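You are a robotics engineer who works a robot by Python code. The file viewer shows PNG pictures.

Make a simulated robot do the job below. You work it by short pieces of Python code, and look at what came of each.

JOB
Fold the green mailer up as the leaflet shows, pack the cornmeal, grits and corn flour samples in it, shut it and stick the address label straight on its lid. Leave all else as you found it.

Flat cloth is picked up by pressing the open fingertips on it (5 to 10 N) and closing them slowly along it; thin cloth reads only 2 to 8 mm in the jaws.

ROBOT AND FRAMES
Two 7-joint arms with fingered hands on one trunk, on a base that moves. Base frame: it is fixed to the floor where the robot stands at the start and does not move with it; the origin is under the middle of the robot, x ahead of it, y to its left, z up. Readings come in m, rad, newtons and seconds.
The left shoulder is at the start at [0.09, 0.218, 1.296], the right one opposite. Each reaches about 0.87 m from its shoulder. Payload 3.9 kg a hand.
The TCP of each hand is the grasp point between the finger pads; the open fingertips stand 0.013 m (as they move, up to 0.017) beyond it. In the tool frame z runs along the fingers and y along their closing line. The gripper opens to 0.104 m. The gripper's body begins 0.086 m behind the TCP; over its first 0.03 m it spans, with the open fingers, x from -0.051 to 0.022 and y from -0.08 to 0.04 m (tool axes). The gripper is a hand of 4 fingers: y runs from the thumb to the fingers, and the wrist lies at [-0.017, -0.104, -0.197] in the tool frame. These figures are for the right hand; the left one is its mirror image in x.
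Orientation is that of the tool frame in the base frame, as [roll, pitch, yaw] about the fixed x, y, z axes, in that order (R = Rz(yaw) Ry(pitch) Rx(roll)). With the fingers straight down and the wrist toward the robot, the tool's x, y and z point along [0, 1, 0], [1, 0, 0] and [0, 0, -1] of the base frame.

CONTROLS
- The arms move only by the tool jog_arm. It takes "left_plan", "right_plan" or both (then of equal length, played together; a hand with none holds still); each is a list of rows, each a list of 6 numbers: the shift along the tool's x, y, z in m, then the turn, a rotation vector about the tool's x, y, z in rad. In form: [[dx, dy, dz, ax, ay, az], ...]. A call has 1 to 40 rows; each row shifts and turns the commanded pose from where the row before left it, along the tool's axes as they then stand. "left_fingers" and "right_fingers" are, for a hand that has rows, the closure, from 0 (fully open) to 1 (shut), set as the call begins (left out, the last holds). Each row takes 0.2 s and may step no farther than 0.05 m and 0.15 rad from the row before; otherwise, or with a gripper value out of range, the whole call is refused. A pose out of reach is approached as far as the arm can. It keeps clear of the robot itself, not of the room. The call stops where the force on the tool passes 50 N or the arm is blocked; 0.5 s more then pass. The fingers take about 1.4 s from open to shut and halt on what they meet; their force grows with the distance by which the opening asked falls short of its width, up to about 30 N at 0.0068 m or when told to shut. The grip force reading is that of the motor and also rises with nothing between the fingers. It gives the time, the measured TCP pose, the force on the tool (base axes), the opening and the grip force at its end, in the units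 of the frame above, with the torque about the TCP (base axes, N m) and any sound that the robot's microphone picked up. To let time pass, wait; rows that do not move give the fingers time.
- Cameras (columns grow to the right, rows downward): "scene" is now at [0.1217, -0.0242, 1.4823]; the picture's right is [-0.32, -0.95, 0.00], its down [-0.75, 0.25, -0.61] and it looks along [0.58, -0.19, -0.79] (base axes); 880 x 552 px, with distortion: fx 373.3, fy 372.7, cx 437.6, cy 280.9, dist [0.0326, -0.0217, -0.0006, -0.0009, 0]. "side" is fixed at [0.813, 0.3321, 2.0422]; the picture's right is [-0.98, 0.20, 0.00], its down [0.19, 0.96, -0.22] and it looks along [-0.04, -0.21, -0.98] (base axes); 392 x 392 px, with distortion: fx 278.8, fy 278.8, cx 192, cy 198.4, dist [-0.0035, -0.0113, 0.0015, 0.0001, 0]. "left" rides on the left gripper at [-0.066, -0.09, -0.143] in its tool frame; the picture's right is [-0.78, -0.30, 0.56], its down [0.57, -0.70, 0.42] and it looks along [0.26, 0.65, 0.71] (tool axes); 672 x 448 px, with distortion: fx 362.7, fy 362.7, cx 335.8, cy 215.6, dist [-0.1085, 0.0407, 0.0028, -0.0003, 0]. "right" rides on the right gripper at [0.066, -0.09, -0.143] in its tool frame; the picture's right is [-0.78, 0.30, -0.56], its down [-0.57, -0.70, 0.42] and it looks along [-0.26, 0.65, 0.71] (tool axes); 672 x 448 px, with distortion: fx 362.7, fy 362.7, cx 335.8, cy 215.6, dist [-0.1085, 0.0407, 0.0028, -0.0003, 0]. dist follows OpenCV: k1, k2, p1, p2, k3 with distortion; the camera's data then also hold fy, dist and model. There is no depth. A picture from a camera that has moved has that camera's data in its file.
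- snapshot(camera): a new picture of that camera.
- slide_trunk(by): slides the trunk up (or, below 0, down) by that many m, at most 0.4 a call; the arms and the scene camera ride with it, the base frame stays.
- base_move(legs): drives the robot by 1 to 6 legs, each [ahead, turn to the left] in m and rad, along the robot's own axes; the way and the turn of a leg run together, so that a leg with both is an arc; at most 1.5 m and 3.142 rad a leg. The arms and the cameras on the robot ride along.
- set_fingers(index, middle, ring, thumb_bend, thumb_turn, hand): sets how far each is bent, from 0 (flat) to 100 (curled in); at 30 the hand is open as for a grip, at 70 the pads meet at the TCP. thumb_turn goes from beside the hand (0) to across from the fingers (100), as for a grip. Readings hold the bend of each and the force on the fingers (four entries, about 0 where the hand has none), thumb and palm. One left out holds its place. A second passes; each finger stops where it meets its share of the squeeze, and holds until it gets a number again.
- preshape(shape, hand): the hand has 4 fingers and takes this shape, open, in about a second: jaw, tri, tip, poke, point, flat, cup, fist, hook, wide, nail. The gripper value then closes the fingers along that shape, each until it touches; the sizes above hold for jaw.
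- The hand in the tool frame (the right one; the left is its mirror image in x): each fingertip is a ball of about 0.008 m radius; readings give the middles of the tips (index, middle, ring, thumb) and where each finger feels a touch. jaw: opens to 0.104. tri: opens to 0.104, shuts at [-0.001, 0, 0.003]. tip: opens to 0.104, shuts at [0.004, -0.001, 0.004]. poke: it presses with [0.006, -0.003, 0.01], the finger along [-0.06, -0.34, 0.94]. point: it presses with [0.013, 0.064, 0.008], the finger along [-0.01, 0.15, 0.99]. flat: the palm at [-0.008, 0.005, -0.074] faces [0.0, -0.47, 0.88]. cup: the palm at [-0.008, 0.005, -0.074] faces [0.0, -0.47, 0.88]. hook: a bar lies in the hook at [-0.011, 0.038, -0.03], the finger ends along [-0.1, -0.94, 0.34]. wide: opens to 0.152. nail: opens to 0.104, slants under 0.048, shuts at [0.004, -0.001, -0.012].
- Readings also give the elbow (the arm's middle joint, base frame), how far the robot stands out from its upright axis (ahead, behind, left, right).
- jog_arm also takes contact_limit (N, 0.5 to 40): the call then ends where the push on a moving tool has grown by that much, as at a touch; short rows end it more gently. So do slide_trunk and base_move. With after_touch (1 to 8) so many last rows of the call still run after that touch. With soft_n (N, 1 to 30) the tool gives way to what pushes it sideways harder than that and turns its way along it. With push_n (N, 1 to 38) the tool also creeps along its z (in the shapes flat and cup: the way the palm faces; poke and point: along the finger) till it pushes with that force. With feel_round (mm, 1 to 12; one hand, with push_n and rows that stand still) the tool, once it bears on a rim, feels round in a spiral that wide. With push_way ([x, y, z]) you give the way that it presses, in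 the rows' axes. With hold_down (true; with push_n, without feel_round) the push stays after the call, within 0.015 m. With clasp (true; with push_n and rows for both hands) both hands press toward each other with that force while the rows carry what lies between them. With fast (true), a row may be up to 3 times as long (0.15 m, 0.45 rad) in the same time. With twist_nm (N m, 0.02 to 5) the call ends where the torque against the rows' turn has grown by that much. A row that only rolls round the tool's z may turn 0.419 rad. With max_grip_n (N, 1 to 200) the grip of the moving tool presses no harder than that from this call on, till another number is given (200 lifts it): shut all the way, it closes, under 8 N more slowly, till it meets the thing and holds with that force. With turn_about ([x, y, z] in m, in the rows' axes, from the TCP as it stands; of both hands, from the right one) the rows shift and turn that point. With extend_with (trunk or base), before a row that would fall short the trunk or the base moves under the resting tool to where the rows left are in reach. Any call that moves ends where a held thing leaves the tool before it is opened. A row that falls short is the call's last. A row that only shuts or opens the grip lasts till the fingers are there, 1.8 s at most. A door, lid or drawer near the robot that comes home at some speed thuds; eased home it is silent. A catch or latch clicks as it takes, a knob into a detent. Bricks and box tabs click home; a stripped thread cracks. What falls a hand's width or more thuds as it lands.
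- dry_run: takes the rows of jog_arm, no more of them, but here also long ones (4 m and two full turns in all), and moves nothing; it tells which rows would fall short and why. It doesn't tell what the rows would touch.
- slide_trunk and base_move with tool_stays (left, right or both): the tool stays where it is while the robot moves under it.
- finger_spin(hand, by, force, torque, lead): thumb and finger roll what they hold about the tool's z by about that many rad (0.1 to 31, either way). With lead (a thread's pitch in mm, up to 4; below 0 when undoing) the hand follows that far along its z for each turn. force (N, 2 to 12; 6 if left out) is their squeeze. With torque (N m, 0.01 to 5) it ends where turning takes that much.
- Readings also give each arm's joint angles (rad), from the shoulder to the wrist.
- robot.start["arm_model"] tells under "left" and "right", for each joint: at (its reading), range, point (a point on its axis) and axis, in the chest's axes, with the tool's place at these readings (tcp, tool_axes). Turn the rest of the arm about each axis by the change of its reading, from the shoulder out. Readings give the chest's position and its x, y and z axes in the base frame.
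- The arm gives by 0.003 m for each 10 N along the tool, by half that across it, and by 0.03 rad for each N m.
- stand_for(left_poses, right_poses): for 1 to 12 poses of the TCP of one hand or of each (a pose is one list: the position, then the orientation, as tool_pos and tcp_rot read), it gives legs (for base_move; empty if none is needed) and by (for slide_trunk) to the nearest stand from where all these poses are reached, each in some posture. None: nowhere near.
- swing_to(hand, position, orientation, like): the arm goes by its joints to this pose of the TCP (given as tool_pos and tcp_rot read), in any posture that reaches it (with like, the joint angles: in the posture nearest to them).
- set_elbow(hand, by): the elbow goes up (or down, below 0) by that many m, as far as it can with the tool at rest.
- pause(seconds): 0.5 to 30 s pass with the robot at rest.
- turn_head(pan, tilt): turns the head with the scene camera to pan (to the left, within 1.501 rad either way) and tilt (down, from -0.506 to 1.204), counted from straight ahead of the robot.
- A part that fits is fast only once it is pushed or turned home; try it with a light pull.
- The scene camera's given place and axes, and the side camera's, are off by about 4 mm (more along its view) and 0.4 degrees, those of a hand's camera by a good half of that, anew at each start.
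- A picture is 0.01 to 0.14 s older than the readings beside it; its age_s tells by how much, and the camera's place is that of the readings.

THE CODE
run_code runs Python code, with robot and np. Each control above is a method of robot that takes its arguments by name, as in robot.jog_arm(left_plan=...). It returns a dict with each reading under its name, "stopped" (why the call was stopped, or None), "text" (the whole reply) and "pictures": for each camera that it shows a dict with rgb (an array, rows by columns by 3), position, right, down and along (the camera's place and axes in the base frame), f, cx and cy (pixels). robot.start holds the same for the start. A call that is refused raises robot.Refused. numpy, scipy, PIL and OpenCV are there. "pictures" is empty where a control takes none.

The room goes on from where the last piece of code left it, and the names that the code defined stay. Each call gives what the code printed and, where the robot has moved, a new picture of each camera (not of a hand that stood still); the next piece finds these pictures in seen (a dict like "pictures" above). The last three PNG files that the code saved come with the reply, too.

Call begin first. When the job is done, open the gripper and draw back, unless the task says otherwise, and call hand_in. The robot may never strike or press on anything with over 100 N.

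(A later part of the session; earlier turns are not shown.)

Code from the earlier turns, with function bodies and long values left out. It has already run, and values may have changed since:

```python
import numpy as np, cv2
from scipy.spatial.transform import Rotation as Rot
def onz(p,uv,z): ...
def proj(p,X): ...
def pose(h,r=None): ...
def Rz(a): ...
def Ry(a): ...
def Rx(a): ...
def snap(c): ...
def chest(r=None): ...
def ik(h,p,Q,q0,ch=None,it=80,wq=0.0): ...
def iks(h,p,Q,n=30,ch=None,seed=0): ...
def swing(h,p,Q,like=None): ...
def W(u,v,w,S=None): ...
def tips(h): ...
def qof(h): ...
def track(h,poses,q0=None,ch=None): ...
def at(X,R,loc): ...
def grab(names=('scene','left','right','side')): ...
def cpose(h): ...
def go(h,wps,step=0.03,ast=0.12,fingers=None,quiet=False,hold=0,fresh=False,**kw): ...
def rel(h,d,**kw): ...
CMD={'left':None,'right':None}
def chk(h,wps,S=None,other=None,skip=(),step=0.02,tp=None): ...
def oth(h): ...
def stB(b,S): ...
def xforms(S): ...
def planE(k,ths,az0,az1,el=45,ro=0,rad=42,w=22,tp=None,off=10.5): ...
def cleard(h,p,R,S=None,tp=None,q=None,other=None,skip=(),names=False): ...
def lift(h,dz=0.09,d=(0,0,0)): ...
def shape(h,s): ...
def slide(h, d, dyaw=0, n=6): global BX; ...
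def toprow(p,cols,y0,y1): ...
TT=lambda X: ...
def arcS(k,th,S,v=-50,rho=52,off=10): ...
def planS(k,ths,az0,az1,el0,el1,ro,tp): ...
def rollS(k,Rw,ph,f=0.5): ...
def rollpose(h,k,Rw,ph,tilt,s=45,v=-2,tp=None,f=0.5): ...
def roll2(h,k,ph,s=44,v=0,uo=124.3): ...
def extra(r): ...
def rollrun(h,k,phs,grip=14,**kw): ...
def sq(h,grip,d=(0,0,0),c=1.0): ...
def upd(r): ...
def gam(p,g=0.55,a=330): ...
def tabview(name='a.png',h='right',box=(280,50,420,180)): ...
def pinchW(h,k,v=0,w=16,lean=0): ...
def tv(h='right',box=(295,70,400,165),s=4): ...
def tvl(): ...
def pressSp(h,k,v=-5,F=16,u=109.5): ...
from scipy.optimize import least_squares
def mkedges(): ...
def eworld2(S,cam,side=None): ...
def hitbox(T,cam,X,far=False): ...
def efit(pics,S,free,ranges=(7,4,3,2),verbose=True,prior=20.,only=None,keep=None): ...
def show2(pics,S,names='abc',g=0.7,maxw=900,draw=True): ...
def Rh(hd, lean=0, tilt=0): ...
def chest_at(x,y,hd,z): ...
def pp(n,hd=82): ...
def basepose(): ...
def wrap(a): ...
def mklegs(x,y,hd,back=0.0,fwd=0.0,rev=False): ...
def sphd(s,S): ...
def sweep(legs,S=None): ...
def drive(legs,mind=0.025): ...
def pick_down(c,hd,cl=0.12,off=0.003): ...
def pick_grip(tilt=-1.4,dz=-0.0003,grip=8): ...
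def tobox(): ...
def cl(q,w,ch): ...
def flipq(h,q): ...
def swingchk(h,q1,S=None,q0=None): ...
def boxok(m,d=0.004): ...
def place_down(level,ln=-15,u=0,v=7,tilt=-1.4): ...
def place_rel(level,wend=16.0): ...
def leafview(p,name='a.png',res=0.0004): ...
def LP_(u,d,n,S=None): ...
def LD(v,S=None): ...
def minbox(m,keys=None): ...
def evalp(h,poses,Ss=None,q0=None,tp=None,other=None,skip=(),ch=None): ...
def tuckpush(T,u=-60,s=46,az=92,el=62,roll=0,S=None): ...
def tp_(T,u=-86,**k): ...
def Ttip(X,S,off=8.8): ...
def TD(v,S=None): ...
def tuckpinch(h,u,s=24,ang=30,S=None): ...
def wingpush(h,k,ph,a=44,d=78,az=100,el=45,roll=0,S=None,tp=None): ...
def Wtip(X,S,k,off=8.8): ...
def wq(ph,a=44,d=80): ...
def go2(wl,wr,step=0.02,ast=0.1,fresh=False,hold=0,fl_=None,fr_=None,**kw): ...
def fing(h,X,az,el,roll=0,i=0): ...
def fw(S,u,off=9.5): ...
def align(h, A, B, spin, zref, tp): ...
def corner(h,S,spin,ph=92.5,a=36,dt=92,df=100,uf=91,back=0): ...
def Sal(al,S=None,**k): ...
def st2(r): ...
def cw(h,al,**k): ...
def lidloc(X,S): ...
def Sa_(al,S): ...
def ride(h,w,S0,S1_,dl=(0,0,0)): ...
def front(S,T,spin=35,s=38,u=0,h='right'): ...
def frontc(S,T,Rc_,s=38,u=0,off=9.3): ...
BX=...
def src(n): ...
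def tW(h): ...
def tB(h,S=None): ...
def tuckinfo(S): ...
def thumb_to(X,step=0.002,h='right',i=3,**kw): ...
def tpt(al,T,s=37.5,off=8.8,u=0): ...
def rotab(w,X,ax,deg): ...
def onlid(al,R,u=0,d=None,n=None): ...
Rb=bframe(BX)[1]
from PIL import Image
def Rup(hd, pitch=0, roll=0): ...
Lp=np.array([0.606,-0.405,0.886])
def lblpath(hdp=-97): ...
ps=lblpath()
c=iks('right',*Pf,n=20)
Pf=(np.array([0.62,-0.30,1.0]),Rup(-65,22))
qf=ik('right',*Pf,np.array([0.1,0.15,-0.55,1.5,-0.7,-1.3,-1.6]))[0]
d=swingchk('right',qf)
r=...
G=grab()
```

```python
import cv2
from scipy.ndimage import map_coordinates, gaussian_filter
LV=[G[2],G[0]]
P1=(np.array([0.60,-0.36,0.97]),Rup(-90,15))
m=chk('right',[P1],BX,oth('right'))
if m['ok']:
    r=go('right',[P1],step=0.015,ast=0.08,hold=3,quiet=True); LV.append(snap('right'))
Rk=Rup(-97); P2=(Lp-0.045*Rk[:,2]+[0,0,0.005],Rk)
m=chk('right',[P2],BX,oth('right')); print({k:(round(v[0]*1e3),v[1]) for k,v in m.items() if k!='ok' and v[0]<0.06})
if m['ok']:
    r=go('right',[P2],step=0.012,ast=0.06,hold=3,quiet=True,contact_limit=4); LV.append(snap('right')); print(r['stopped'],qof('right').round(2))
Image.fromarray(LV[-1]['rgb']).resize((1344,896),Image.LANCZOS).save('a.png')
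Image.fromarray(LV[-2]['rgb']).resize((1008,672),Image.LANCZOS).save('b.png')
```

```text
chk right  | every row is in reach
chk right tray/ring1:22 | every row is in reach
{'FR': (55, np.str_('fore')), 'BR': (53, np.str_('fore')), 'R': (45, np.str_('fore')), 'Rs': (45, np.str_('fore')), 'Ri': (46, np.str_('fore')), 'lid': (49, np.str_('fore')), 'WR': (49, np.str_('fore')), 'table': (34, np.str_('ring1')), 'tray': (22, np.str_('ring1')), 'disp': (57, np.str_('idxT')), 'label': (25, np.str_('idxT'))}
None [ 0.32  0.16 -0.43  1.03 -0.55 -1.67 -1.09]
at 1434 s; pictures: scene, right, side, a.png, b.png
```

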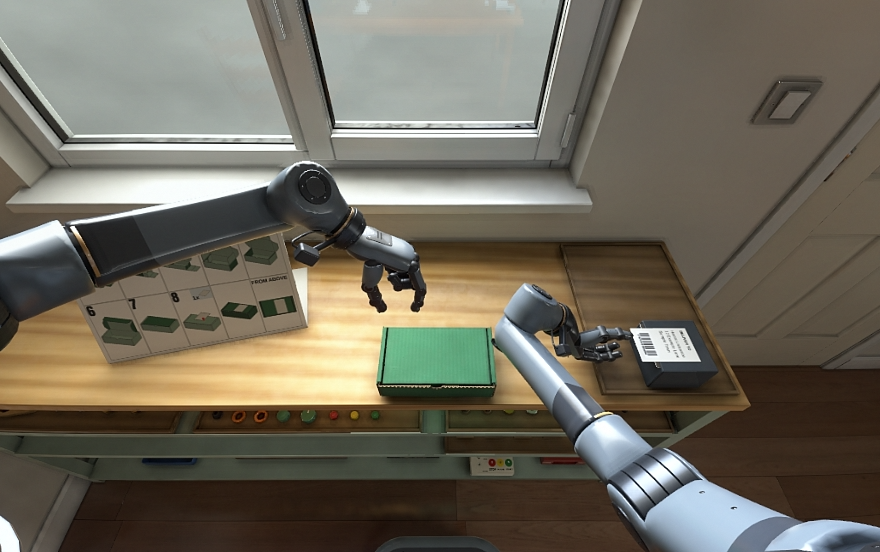

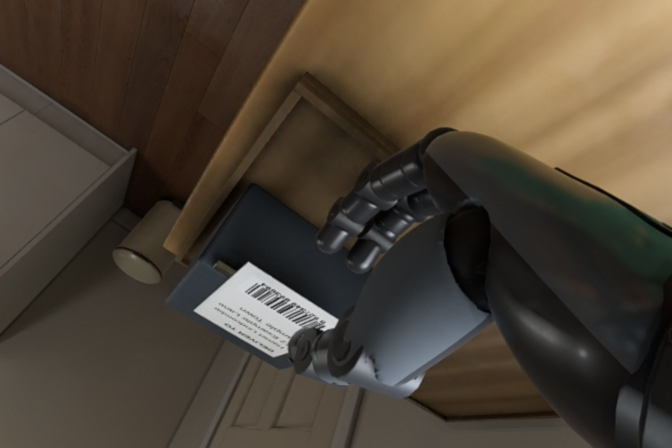

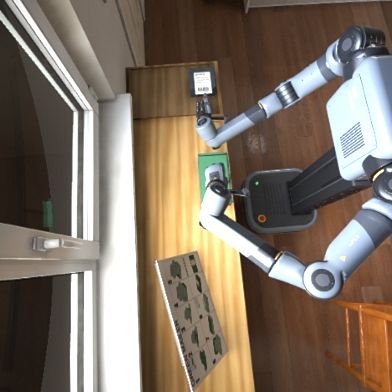

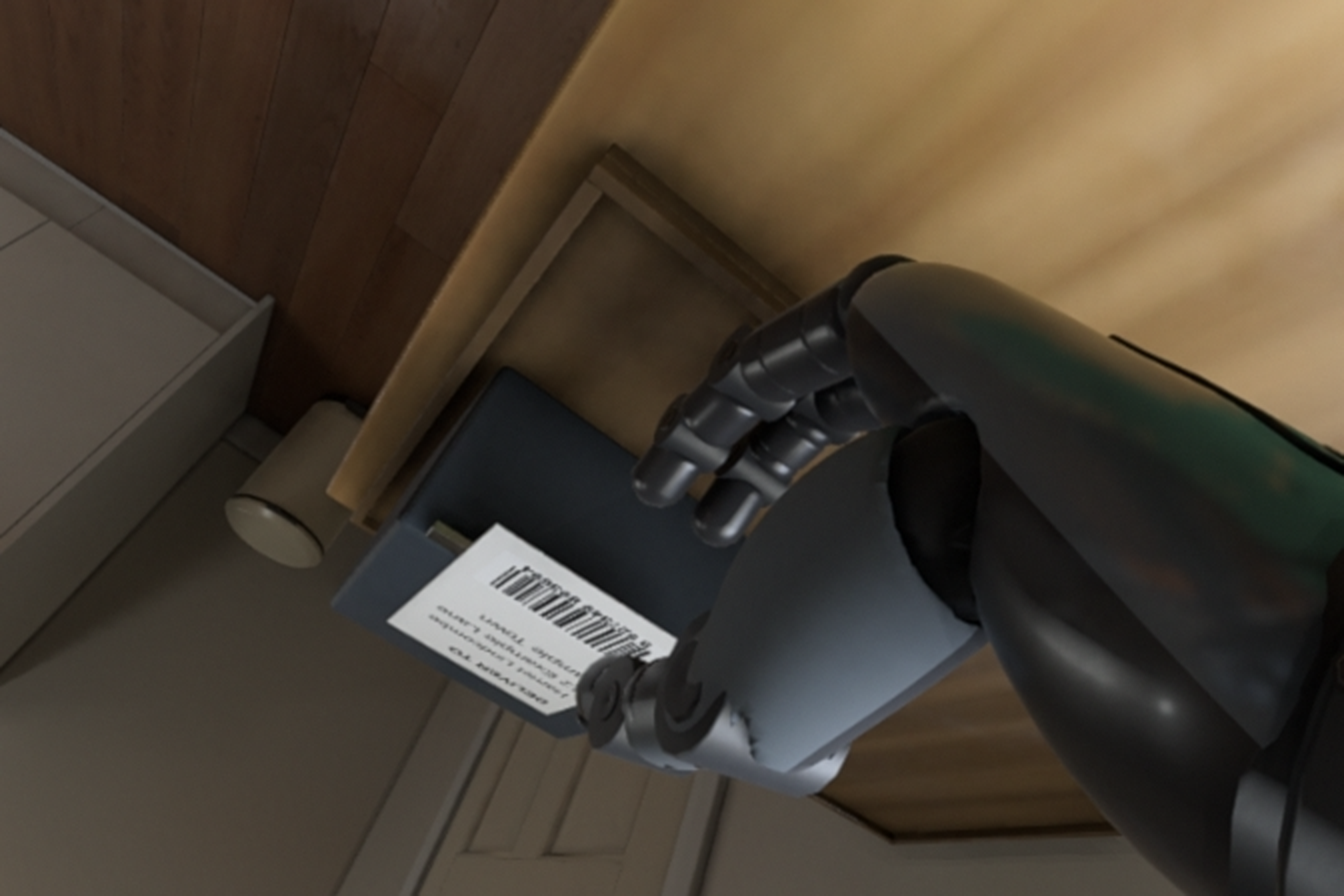

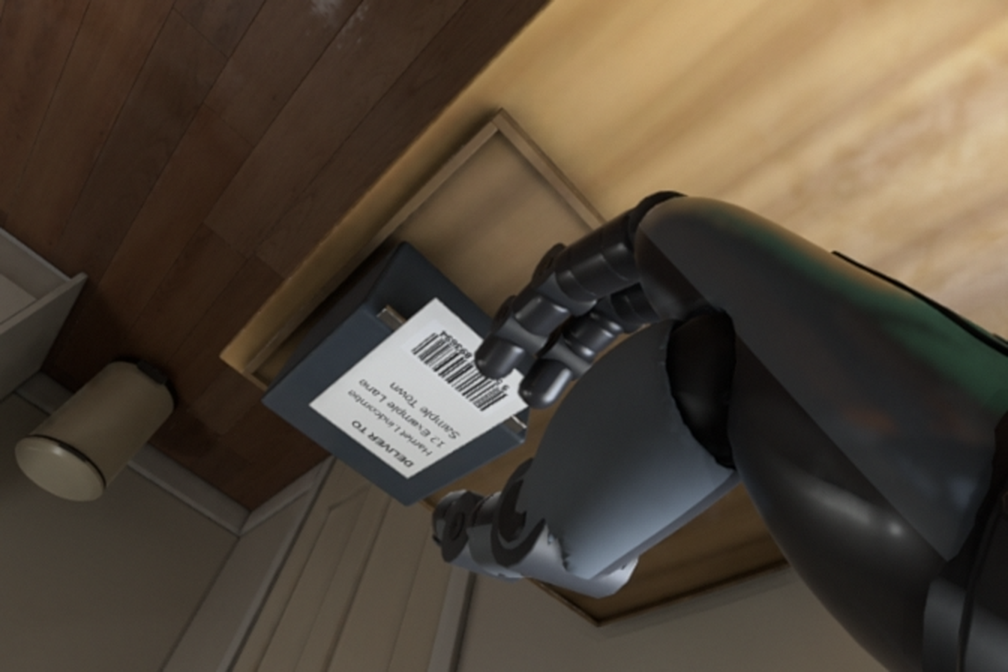

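```python
from PIL import ImageDraw
def lframe(L):
    # columns: a (across, to the right when looking along b), b (barcode end -> far end), n (up)
    R=Rz(L['yaw']-90)@Rx(-L['pitch'])@Ry(L['roll']); return np.array([L['x'],L['y'],L['z']]),R
def lpt(L,a,b,n=0):
    o,R=lframe(L); return o+np.stack(np.broadcast_arrays(a,b,n),-1)*1e-3@R.T
def ledges(L,N=16):
    w,l=L['w']/2,L['l']/2; t=np.linspace(-0.92,0.92,N); t2=np.linspace(-0.95,0.95,int(N*1.5))
    A=np.r_[t*w,t*w,np.full(len(t2),-w),np.full(len(t2),w)]; B=np.r_[np.full(N,-l),np.full(N,l),t2*l,t2*l]
    ta=np.r_[np.ones(2*N),np.zeros(2*len(t2))]; ia=np.r_[np.zeros(2*N),np.ones(len(t2)),-np.ones(len(t2))]; ib=np.r_[np.ones(N),-np.ones(N),np.zeros(2*len(t2))]
    return lpt(L,A,B),lpt(L,A+ta,B+1-ta),lpt(L,A+ia*2,B+ib*2)
def lfit(pics,L,free,ranges=(10,5,3,2),thr=10,chan=None,verbose=True,masks=None):
    L=dict(L); ims=[gaussian_filter((p['rgb'].astype(float).min(2) if chan is None else p['rgb'][...,chan].astype(float)),0.6) for p in pics]
    sc={'x':1e-3,'y':1e-3,'z':1e-3}
    for rg in ranges:
        obs=[]; P,Pt,Pi=ledges(L)
        for k,(p,im) in enumerate(zip(pics,ims)):
            u=proj(p,P); t=proj(p,Pt)-u; t/=np.linalg.norm(t,axis=1)[:,None]; n=np.c_[-t[:,1],t[:,0]]; n*=-np.sign(((proj(p,Pi)-u)*n).sum(1))[:,None]
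            s=np.arange(-rg-2,rg+2.01,0.25); pts=u[:,None]+n[:,None]*s[None,:,None]
            I=map_coordinates(im,[pts[...,1],pts[...,0]],order=1,cval=np.nan); g=I[:,:-4]-I[:,4:]; sm=s[2:-2]
            med=np.nanpercentile(I[:,0],70)
            for i in range(len(u)):
                if np.isnan(g[i]).any(): continue
                if masks and masks[k] is not None and not masks[k](i): continue
                j=np.argmax(np.where(abs(sm)<=rg,g[i],-1e9))
                if g[i,j]<thr or I[i,max(j-4,0)]<0.8*med: continue
                lo,hi=max(j-4,0),min(j+5,len(sm)); wv=np.clip(g[i,lo:hi]-0.5*g[i,j],0,None); obs.append((k,i,*(u[i]+n[i]*(wv@sm[lo:hi])/wv.sum()),*n[i]))
        obs=np.array(obs); L0=dict(L)
        def mk(x): return dict(L0,**{f:L0[f]+v*sc.get(f,1) for f,v in zip(free,x)})
        def res(x):
            P=ledges(mk(x))[0]; out=[]
            for k,p in enumerate(pics):
                o=obs[obs[:,0]==k]
                if len(o): out.append(((proj(p,P[o[:,1].astype(int)])-o[:,2:4])*o[:,4:6]).sum(1))
            return np.r_[np.concatenate(out),x/50]
        sol=least_squares(res,np.zeros(len(free)),loss='soft_l1' if rg>3 else 'cauchy',f_scale=max(0.5,rg/5)); L=mk(sol.x)
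    if verbose: print({k:round(v,4 if k in 'xyz' else 1) for k,v in L.items()},'n',[int((obs[:,0]==k).sum()) for k in range(len(pics))],'med %.2f'%np.median(abs(sol.fun[:-len(free)])))
    return L
def lshow(p,L,name='a.png',pad=40,extra=None,maxw=1000):
    u=proj(p,ledges(L)[0]); H,Wd=p['rgb'].shape[:2]
    x0,y0=np.maximum(u.min(0)-pad,0).astype(int); x1,y1=np.minimum(u.max(0)+pad,[Wd,H]).astype(int); s=min(maxw/(x1-x0),800/(y1-y0))
    im=Image.fromarray(p['rgb'][y0:y1,x0:x1]).resize((int((x1-x0)*s),int((y1-y0)*s)),Image.BICUBIC); d=ImageDraw.Draw(im)
    for pts,c in ((u,(255,0,255)),(proj(p,extra) if extra is not None else [],(255,255,0))):
        for a,b in pts: a=(a-x0+.5)*s; b=(b-y0+.5)*s; d.ellipse([a-1.5,b-1.5,a+1.5,b+1.5],fill=c)
    im.save(name)
L0=dict(x=0.600,y=-0.4535,z=0.886,yaw=-97,pitch=0,roll=0,w=76,l=115)
print(lpt(L0,38,57.5),lpt(L0,-38,-57.5))
LA=lfit([LV[0],LV[2],LV[3]],L0,['x','y','z','yaw','w','l'])
LB=lfit(LV,LA,['x','y','z','yaw','w','l','pitch','roll'],ranges=(4,3,2))
for p in LV: lfit([p],dict(LA),['x','y','yaw'],ranges=(4,3,2))
lshow(LV[0],LA,'a.png'); lshow(LV[2],LA,'b.png'); lshow(LV[3],LA,'c.png')
```

```text
[ 0.5553 -0.5059  0.886 ] [ 0.6447 -0.4011  0.886 ]
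{'x': np.float64(0.6023), 'y': np.float64(-0.456), 'z': np.float64(0.8829), 'yaw': np.float64(-96.8), 'pitch': 0, 'roll': 0, 'w': np.float64(77.9), 'l': np.float64(118.2)} n [80, 68, 58] med 0.22
{'x': np.float64(0.6022), 'y': np.float64(-0.4552), 'z': np.float64(0.8831), 'yaw': np.float64(-97.0), 'pitch': np.float64(-0.5), 'roll': np.float64(-0.1), 'w': np.float64(77.7), 'l': np.float64(115.9)} n [80, 75, 68, 58] med 0.25
{'x': np.float64(0.6025), 'y': np.float64(-0.4558), 'z': np.float64(0.8829), 'yaw': np.float64(-96.8), 'pitch': 0, 'roll': 0, 'w': np.float64(77.9), 'l': np.float64(118.2)} n [80] med 0.09
{'x': np.float64(0.6025), 'y': np.float64(-0.4541), 'z': np.float64(0.8829), 'yaw': np.float64(-97.0), 'pitch': 0, 'roll': 0, 'w': np.float64(77.9), 'l': np.float64(118.2)} n [75] med 0.37
{'x': np.float64(0.6006), 'y': np.float64(-0.4565), 'z': np.float64(0.8829), 'yaw': np.float64(-96.8), 'pitch': 0, 'roll': 0, 'w': np.float64(77.9), 'l': np.float64(118.2)} n [69] med 0.07
{'x': np.float64(0.6023), 'y': np.float64(-0.4559), 'z': np.float64(0.8829), 'yaw': np.float64(-96.8), 'pitch': 0, 'roll': 0, 'w': np.float64(77.9), 'l': np.float64(118.2)} n [57] med 0.10
at 1434 s; pictures: a.png, b.png, c.png
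```

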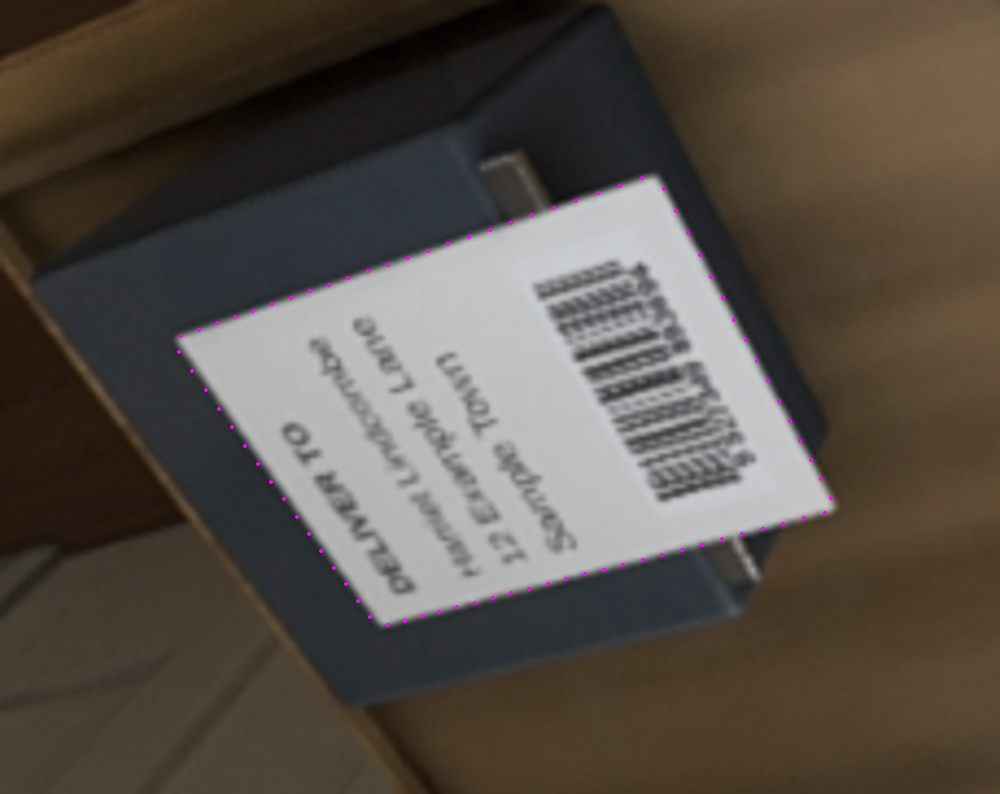

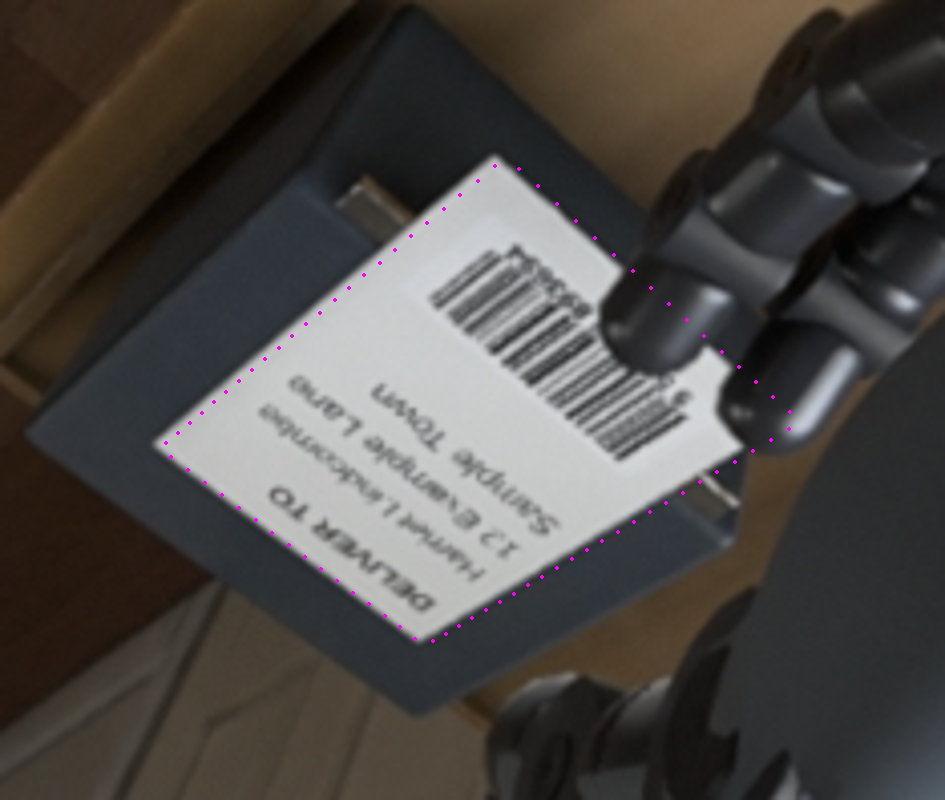

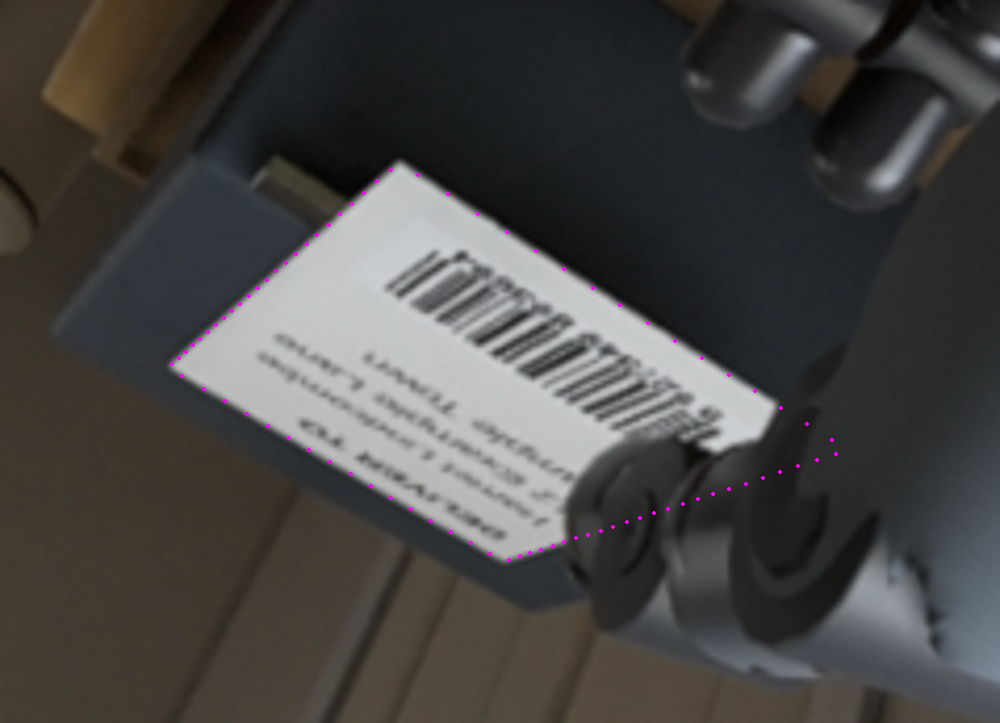

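```python
LD0=dict(x=0.6022,y=-0.4556,z=0.883,yaw=-96.9,pitch=0,roll=0,w=77.5,l=117)
# peel bar edge
o,Rl=lframe(LD0)
for uv in [(550,207),(497,220)]:
    u=proj(LV[0],ledges(LA)[0]); x0,y0=np.maximum(u.min(0)-40,0).astype(int); x1,y1=(u.max(0)+40).astype(int); s=min(1000/(x1-x0),800/(y1-y0))
    X=onz(LV[0],(uv[0]/s+x0-.5,uv[1]/s+y0-.5),0.8825); print('bar',((X-o)@Rl*1e3).round(1))
r=rel('right',[-15,0,10],step=0.01)
shape('right','tri')
r=go('right',[cpose('right')],fingers=0.72,hold=7,quiet=True,max_grip_n=12); TT3=tips('right'); print(TT3.round(4))
Rk=Rup(-96.9)
tipc=np.array([-0.001,-0.0005,0.0035])
pk=at(lpt(LD0,0,-58.5+10),Rk,tipc)
pre=(pk[0]-0.03*Rk[:,2],Rk)
m=chk('right',[pre,pk],BX,oth('right')); print({k:(round(v[0]*1e3),v[1]) for k,v in m.items() if k!='ok' and v[0]<0.04})
r=go('right',[pre],step=0.008,hold=3,quiet=True,contact_limit=3); print(r['stopped'])
print(((tW('right')-o)@Rl*1e3).round(1))
p=snap('right'); La=lfit([p],LD0,['x','y','yaw'],ranges=(5,3,2)); lshow(p,La,'a.png',pad=90)
```

```text
bar [ 39.1 -35.3  -0.5]
bar [ 40.  -23.7  -0.5]
[[ 0.0096  0.0234  0.0039]
 [-0.0111  0.0233  0.0044]
 [-0.0304 -0.0071 -0.0542]
 [ 0.0001 -0.0246  0.0032]]
chk right tray/mid1:18 disp/midT:13 label/thT:11 | every row is in reach
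{'table': (32, np.str_('mid1')), 'tray': (18, np.str_('mid1')), 'disp': (13, np.str_('midT')), 'label': (11, np.str_('thT'))}
None
[[  10.   -77.7  -23.8]
 [ -10.7  -77.2  -23.7]
 [ -30.3 -135.8    6.5]
 [   0.4  -78.5   24.2]]
{'x': np.float64(0.6015), 'y': np.float64(-0.4568), 'z': 0.883, 'yaw': np.float64(-96.8), 'pitch': 0, 'roll': 0, 'w': 77.5, 'l': 117} n [60] med 0.14
at 1441 s; pictures: scene, right, side, a.png
```

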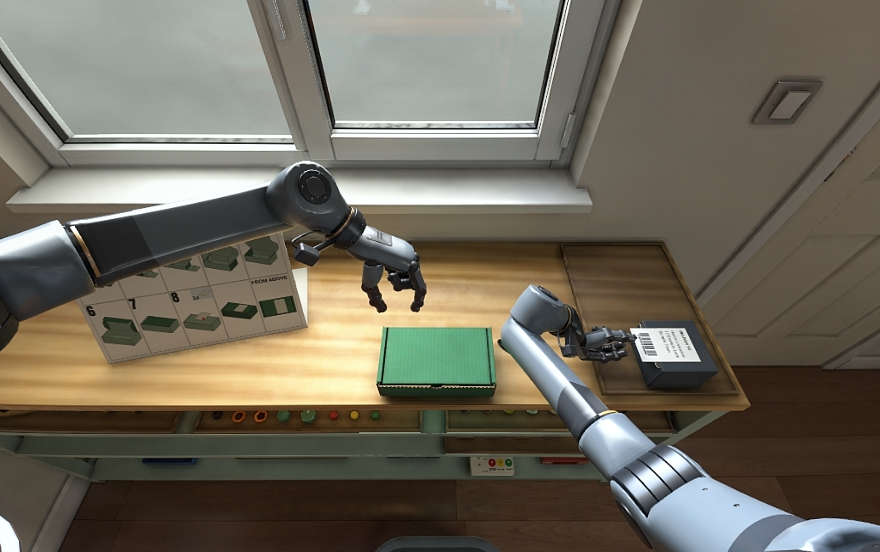

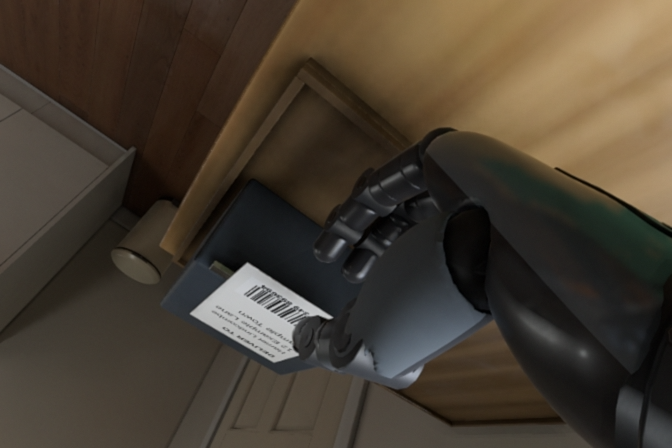

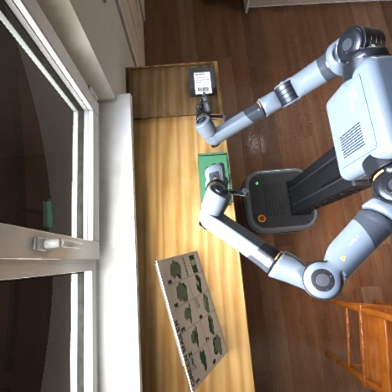

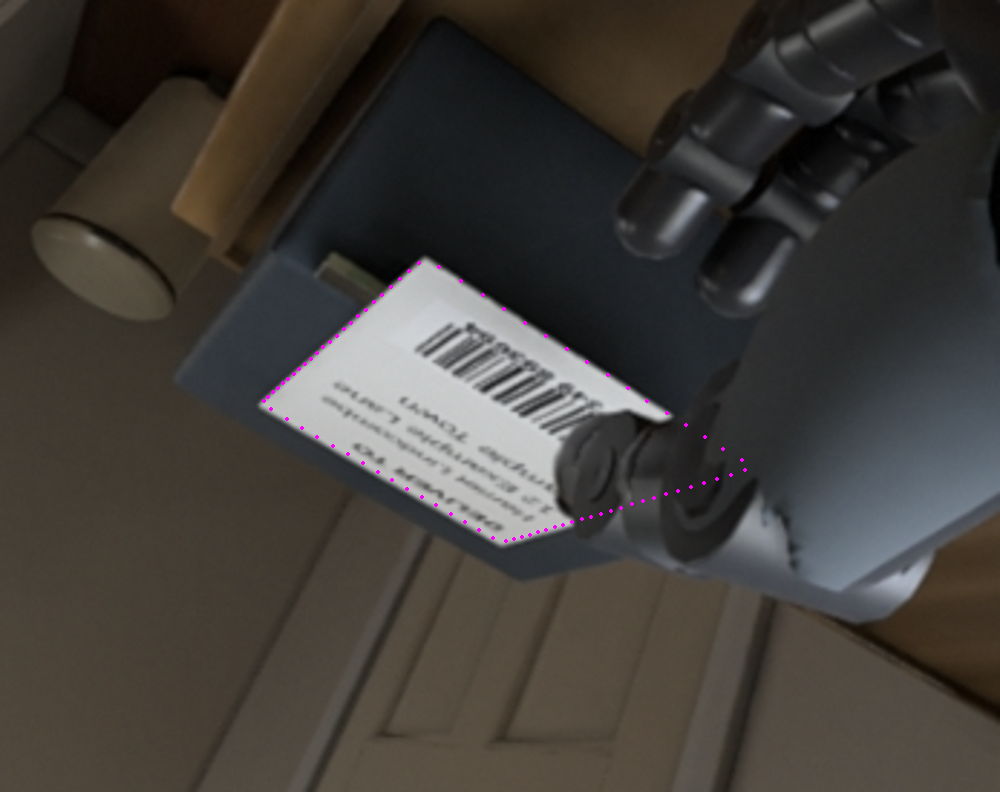

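```python
r=go('right',[cpose('right')],fingers=1.0,hold=10,quiet=True,max_grip_n=10); TC3=tips('right'); print(TC3.round(4),r['right_finger forces'],[ (k,r[k]) for k in r if k.startswith('right') and ('gap' in k or 'grip' in k)])
r=go('right',[cpose('right')],fingers=0.78,hold=8,quiet=True); print(tips('right').round(4))
mid=(TC3[0]+TC3[1])/4+TC3[3]/2; print(mid)
LD0.update(x=0.6018,y=-0.4562); o,Rl=lframe(LD0)
pk=at(lpt(LD0,0,-58.5+9.5),Rk,mid)
r=go('right',[pk],step=0.004,hold=3,quiet=True,contact_limit=2.5); print(r['stopped'],r['right_finger forces'])
print(((tW('right')-o)@Rl*1e3).round(1))
p=snap('right'); La=lfit([p],LD0,['x','y','yaw'],ranges=(5,3,2)); lshow(p,La,'a.png',pad=90)
```

```text
[[ 0.0071  0.0062  0.004 ]
 [-0.0107  0.002   0.0032]
 [-0.0306 -0.0052 -0.0646]
 [-0.0001 -0.0045  0.0022]] [0.1, 0.0, 0.0, 0.1, 0.0, 0.0] [('right_finger_gap', 0.0002)]
[[ 0.0076  0.0188  0.0039]
 [-0.0106  0.0187  0.0037]
 [-0.0298 -0.0079 -0.0542]
 [-0.0008 -0.0194  0.0026]]
[-0.0009 -0.0002  0.0029]
None [0.0, 0.0, 0.0, 0.0, 0.0, 0.0]
[[   7.5  -48.   -17.3]
 [ -10.7  -48.1  -17.2]
 [ -30.1 -106.     9.2]
 [  -1.   -49.3   20.9]]
{'x': np.float64(0.6016), 'y': np.float64(-0.4601), 'z': 0.883, 'yaw': np.float64(-96.8), 'pitch': 0, 'roll': 0, 'w': 77.5, 'l': 117} n [50] med 0.11
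at 1450 s; pictures: scene, right, side, a.png
```

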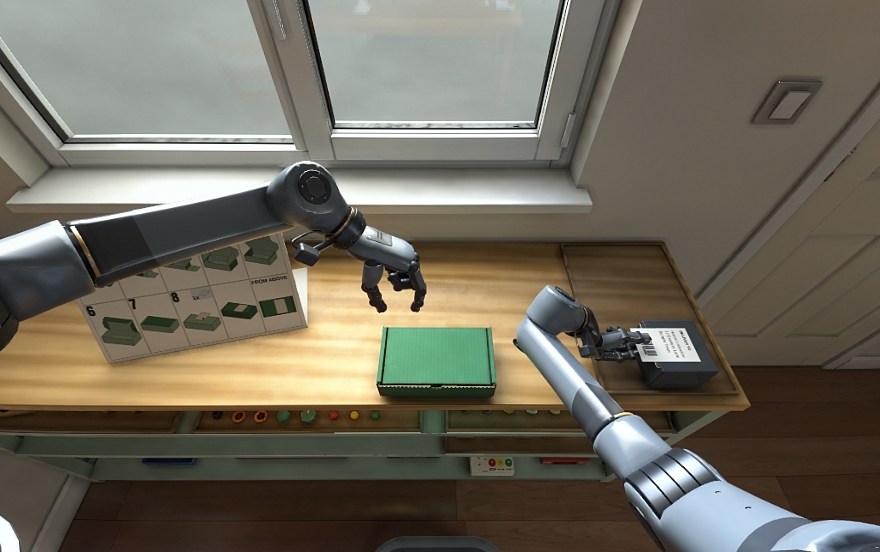

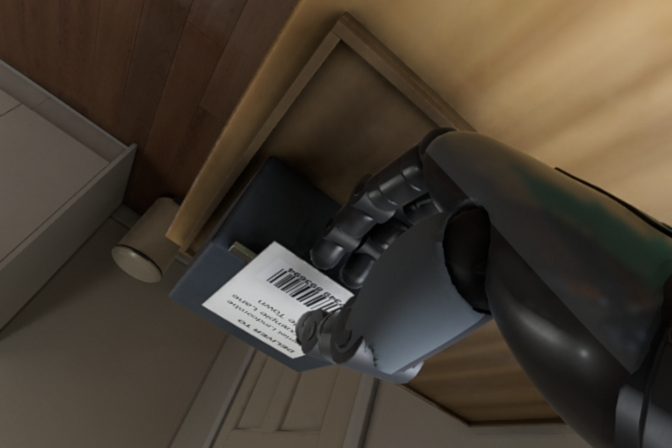

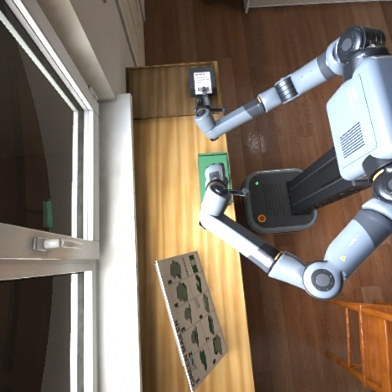

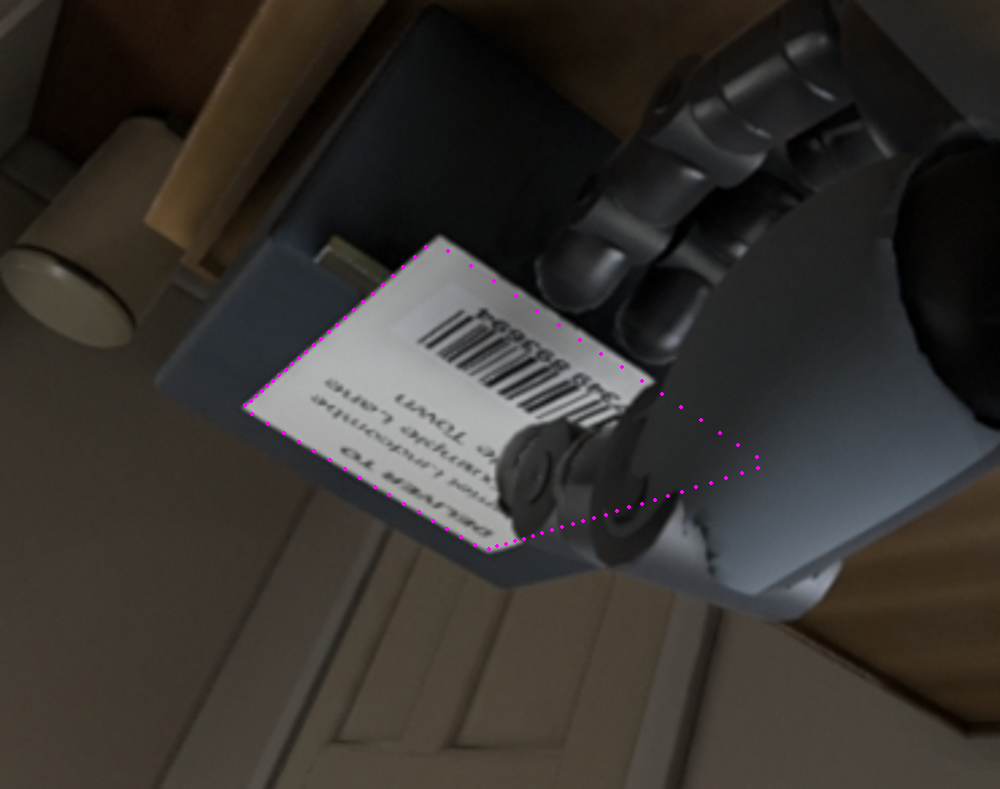

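```python
La=lfit([p],LD0,['x','y','z','yaw'],ranges=(6,4,3,2)); o2,Rl2=lframe(La)
print(((tW('right')-o2)@Rl2*1e3).round(1))
lshow(p,La,'a.png',pad=90,extra=tW('right'))
def inhand(L,h='right'):
    o,Rl=lframe(L); p,R=pose(h); return (R.T@(o-p)*1e3).round(1),np.degrees(Rot.from_matrix((R@np.array([[1,0,0],[0,0,-1],[0,1,0.]])).T@Rl).as_rotvec()).round(1)
print(inhand(La))
```

```text
{'x': np.float64(0.6016), 'y': np.float64(-0.4544), 'z': np.float64(0.885), 'yaw': np.float64(-96.9), 'pitch': 0, 'roll': 0, 'w': 77.5, 'l': 117} n [44] med 0.06
[[   7.   -46.3  -19.3]
 [ -11.2  -46.4  -19.2]
 [ -30.6 -104.3    7.2]
 [  -1.4  -47.6   18.9]]
(array([ 0.5, -0.4, 50.2]), array([-0.1,  0.1,  0.2]))
at 1450 s; pictures: a.png
```

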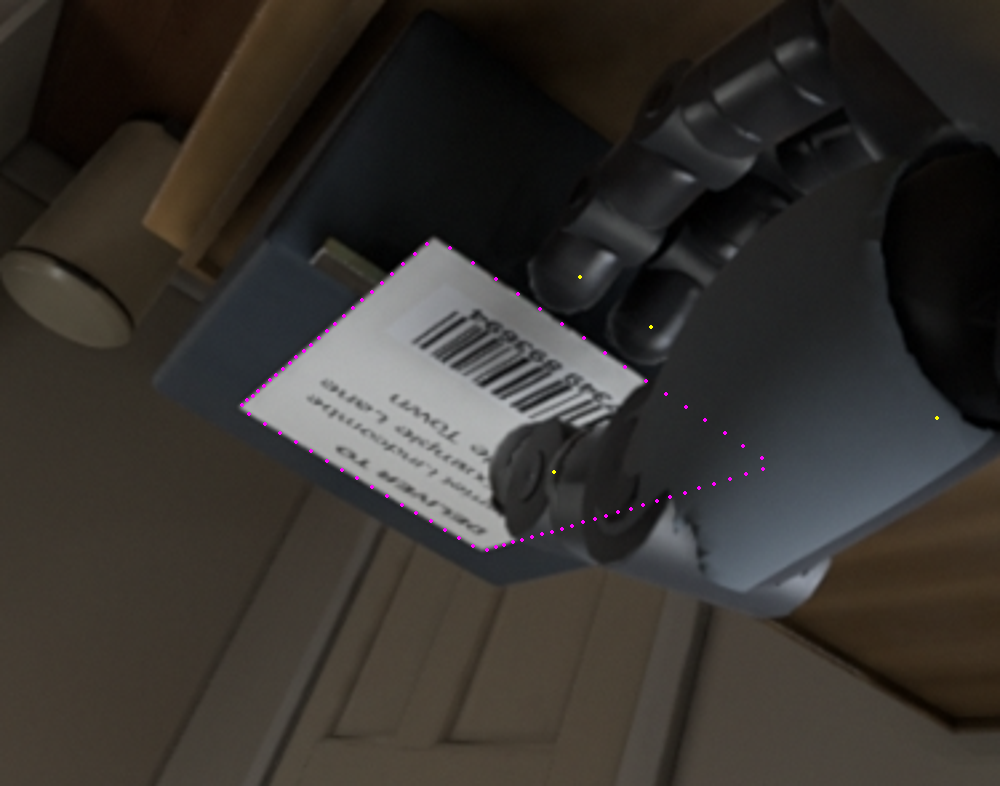

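```python
p_,R_=cpose('right')
r=go('right',[(p_-0.002*R_[:,2],R_)],step=0.002,hold=2,quiet=True)
r=go('right',[cpose('right')],fingers=0.88,hold=5,quiet=True,max_grip_n=10); print(tips('right').round(4),r['right_finger forces'])
r=go('right',[cpose('right')],fingers=1.0,hold=10,quiet=True,max_grip_n=10); print(tips('right').round(4),r['right_finger forces'],r['right_finger_gap'],r.get('right_mean force'),extra(r))
p=snap('right'); La=lfit([p],La,['x','y','z','yaw','pitch','roll'],ranges=(6,4,3,2)); print(inhand(La))
lshow(p,La,'a.png',pad=90,extra=tW('right'))
```

```text
[[ 0.0078  0.0139  0.0029]
 [-0.0107  0.0143  0.0046]
 [-0.0302 -0.0072 -0.0542]
 [ 0.0002 -0.0144  0.0037]] [0.0, 0.1, 0.0, 0.0, 0.0, 0.0]
[[ 0.0077  0.0043  0.0031]
 [-0.0112  0.0049  0.0025]
 [-0.0304 -0.0048 -0.0644]
 [-0.0001 -0.0084  0.0019]] [5.2, 3.7, 0.1, 0.0, 8.9, 0.0] 0.0001 [0.1, -0.21, -0.11] []
{'x': np.float64(0.6039), 'y': np.float64(-0.4679), 'z': np.float64(0.8796), 'yaw': np.float64(-96.1), 'pitch': np.float64(-4.1), 'roll': np.float64(-0.2), 'w': 77.5, 'l': 117} n [40] med 0.10
(array([-5.5,  3.1, 64.2]), array([3.9, 0. , 0.8]))
at 1456 s; pictures: scene, right, side, a.png
```

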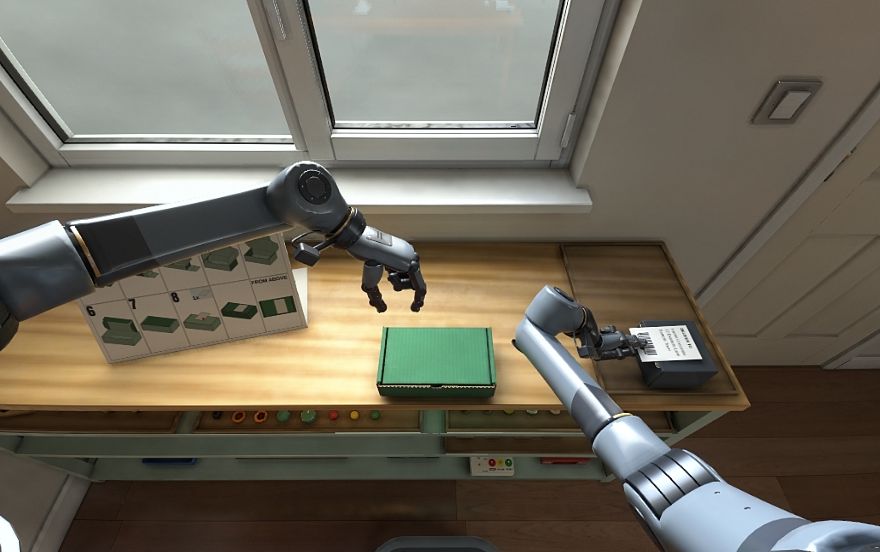

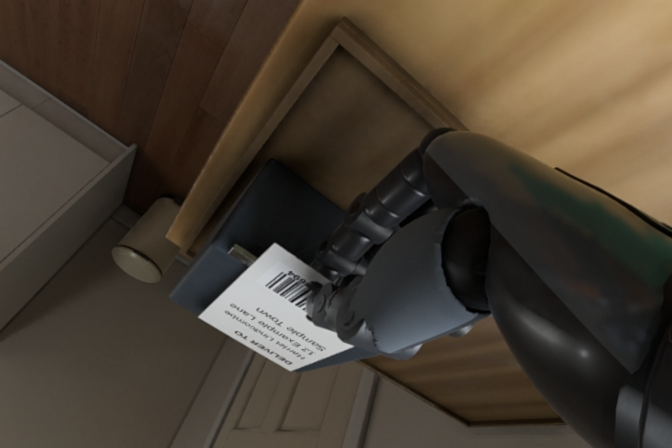

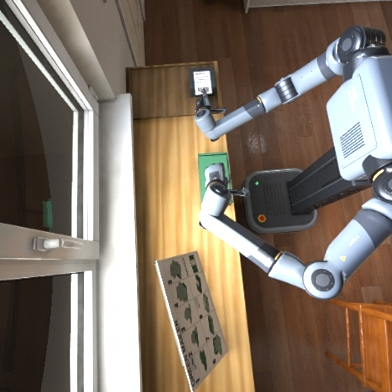

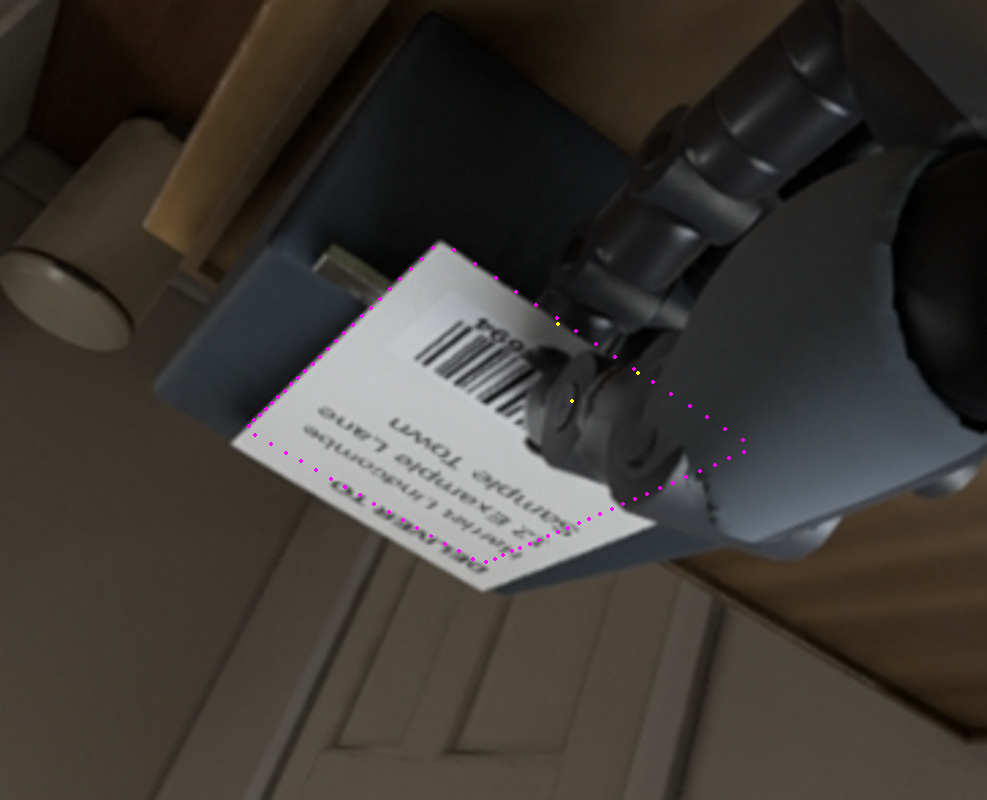

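```python
Lg=dict(La,x=0.6016,y=-0.4544,z=0.891,pitch=-7,roll=0,yaw=-96.9)
La=lfit([p],Lg,['x','y','z','yaw','pitch','roll'],ranges=(8,5,3,2)); print(inhand(La))
def L_of(hp,R,IH):
    o=hp+R@IH[0]; Rl=R@IH[1]; b=Rl[:,1]; yaw=np.degrees(np.arctan2(b[1],b[0])); pit=-np.degrees(np.arcsin(b[2]))
    M=(Rz(yaw-90)@Rx(-pit)).T@Rl; return dict(x=o[0],y=o[1],z=o[2],yaw=yaw,pitch=pit,roll=np.degrees(np.arctan2(M[0,2],M[2,2])),w=77.5,l=117)
def IH_of(L):
    o,Rl=lframe(L); p,R=pose('right'); return R.T@(o-p),R.T@Rl
IH=IH_of(La)
p_,R_=cpose('right')
r=go('right',[(p_+[0,0,0.008]-0.004*R_[:,2],R_)],step=0.002,hold=2,quiet=True,contact_limit=3); print(r['stopped'],r['right_finger forces'],r['right_wrist_force'],extra(r))
r=go('right',[(p_+[0,0,0.04]-0.03*R_[:,2],R_)],step=0.006,hold=3,quiet=True,contact_limit=3); print(r['stopped'],r['right_finger forces'],r['right_wrist_force'],extra(r))
G=grab(); Lg=L_of(*pose('right'),IH)
La=lfit([G[2]],Lg,['x','y','z','yaw','pitch','roll'],ranges=(6,4,3,2)); print(inhand(La))
Lb=lfit([G[0],G[2]],La,['x','y','z','yaw','pitch','roll'],ranges=(3,2)); print(inhand(Lb))
lshow(G[2],La,'a.png',pad=60,extra=tW('right')); lshow(G[0],La,'b.png',pad=30,extra=tW('right'))
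```

```text
{'x': np.float64(0.6026), 'y': np.float64(-0.4514), 'z': np.float64(0.8906), 'yaw': np.float64(-96.2), 'pitch': np.float64(-4.2), 'roll': np.float64(0.6), 'w': 77.5, 'l': 117} n [57] med 0.04
(array([-2.2, -8. , 48. ]), array([4.1, 0.8, 0.8]))
None [5.2, 3.6, 0.1, 0.0, 8.9, 0.0] [-0.5, 0.3, -0.3] []
None [5.2, 3.7, 0.0, 0.1, 8.9, 0.0] [-0.5, -0.2, 0.3] []
{'x': np.float64(0.6066), 'y': np.float64(-0.4229), 'z': np.float64(0.9276), 'yaw': np.float64(-96.2), 'pitch': np.float64(-4.4), 'roll': np.float64(0.6), 'w': 77.5, 'l': 117} n [57] med 0.03
(array([-1.8, -3.7, 49.3]), array([4.3, 0.9, 0.8]))
{'x': np.float64(0.6066), 'y': np.float64(-0.4235), 'z': np.float64(0.9274), 'yaw': np.float64(-96.2), 'pitch': np.float64(-4.4), 'roll': np.float64(0.7), 'w': 77.5, 'l': 117} n [66, 57] med 0.07
(array([-1.8, -3.6, 49.9]), array([4.2, 0.9, 0.9]))
at 1460 s; pictures: scene, right, side, a.png, b.png
```

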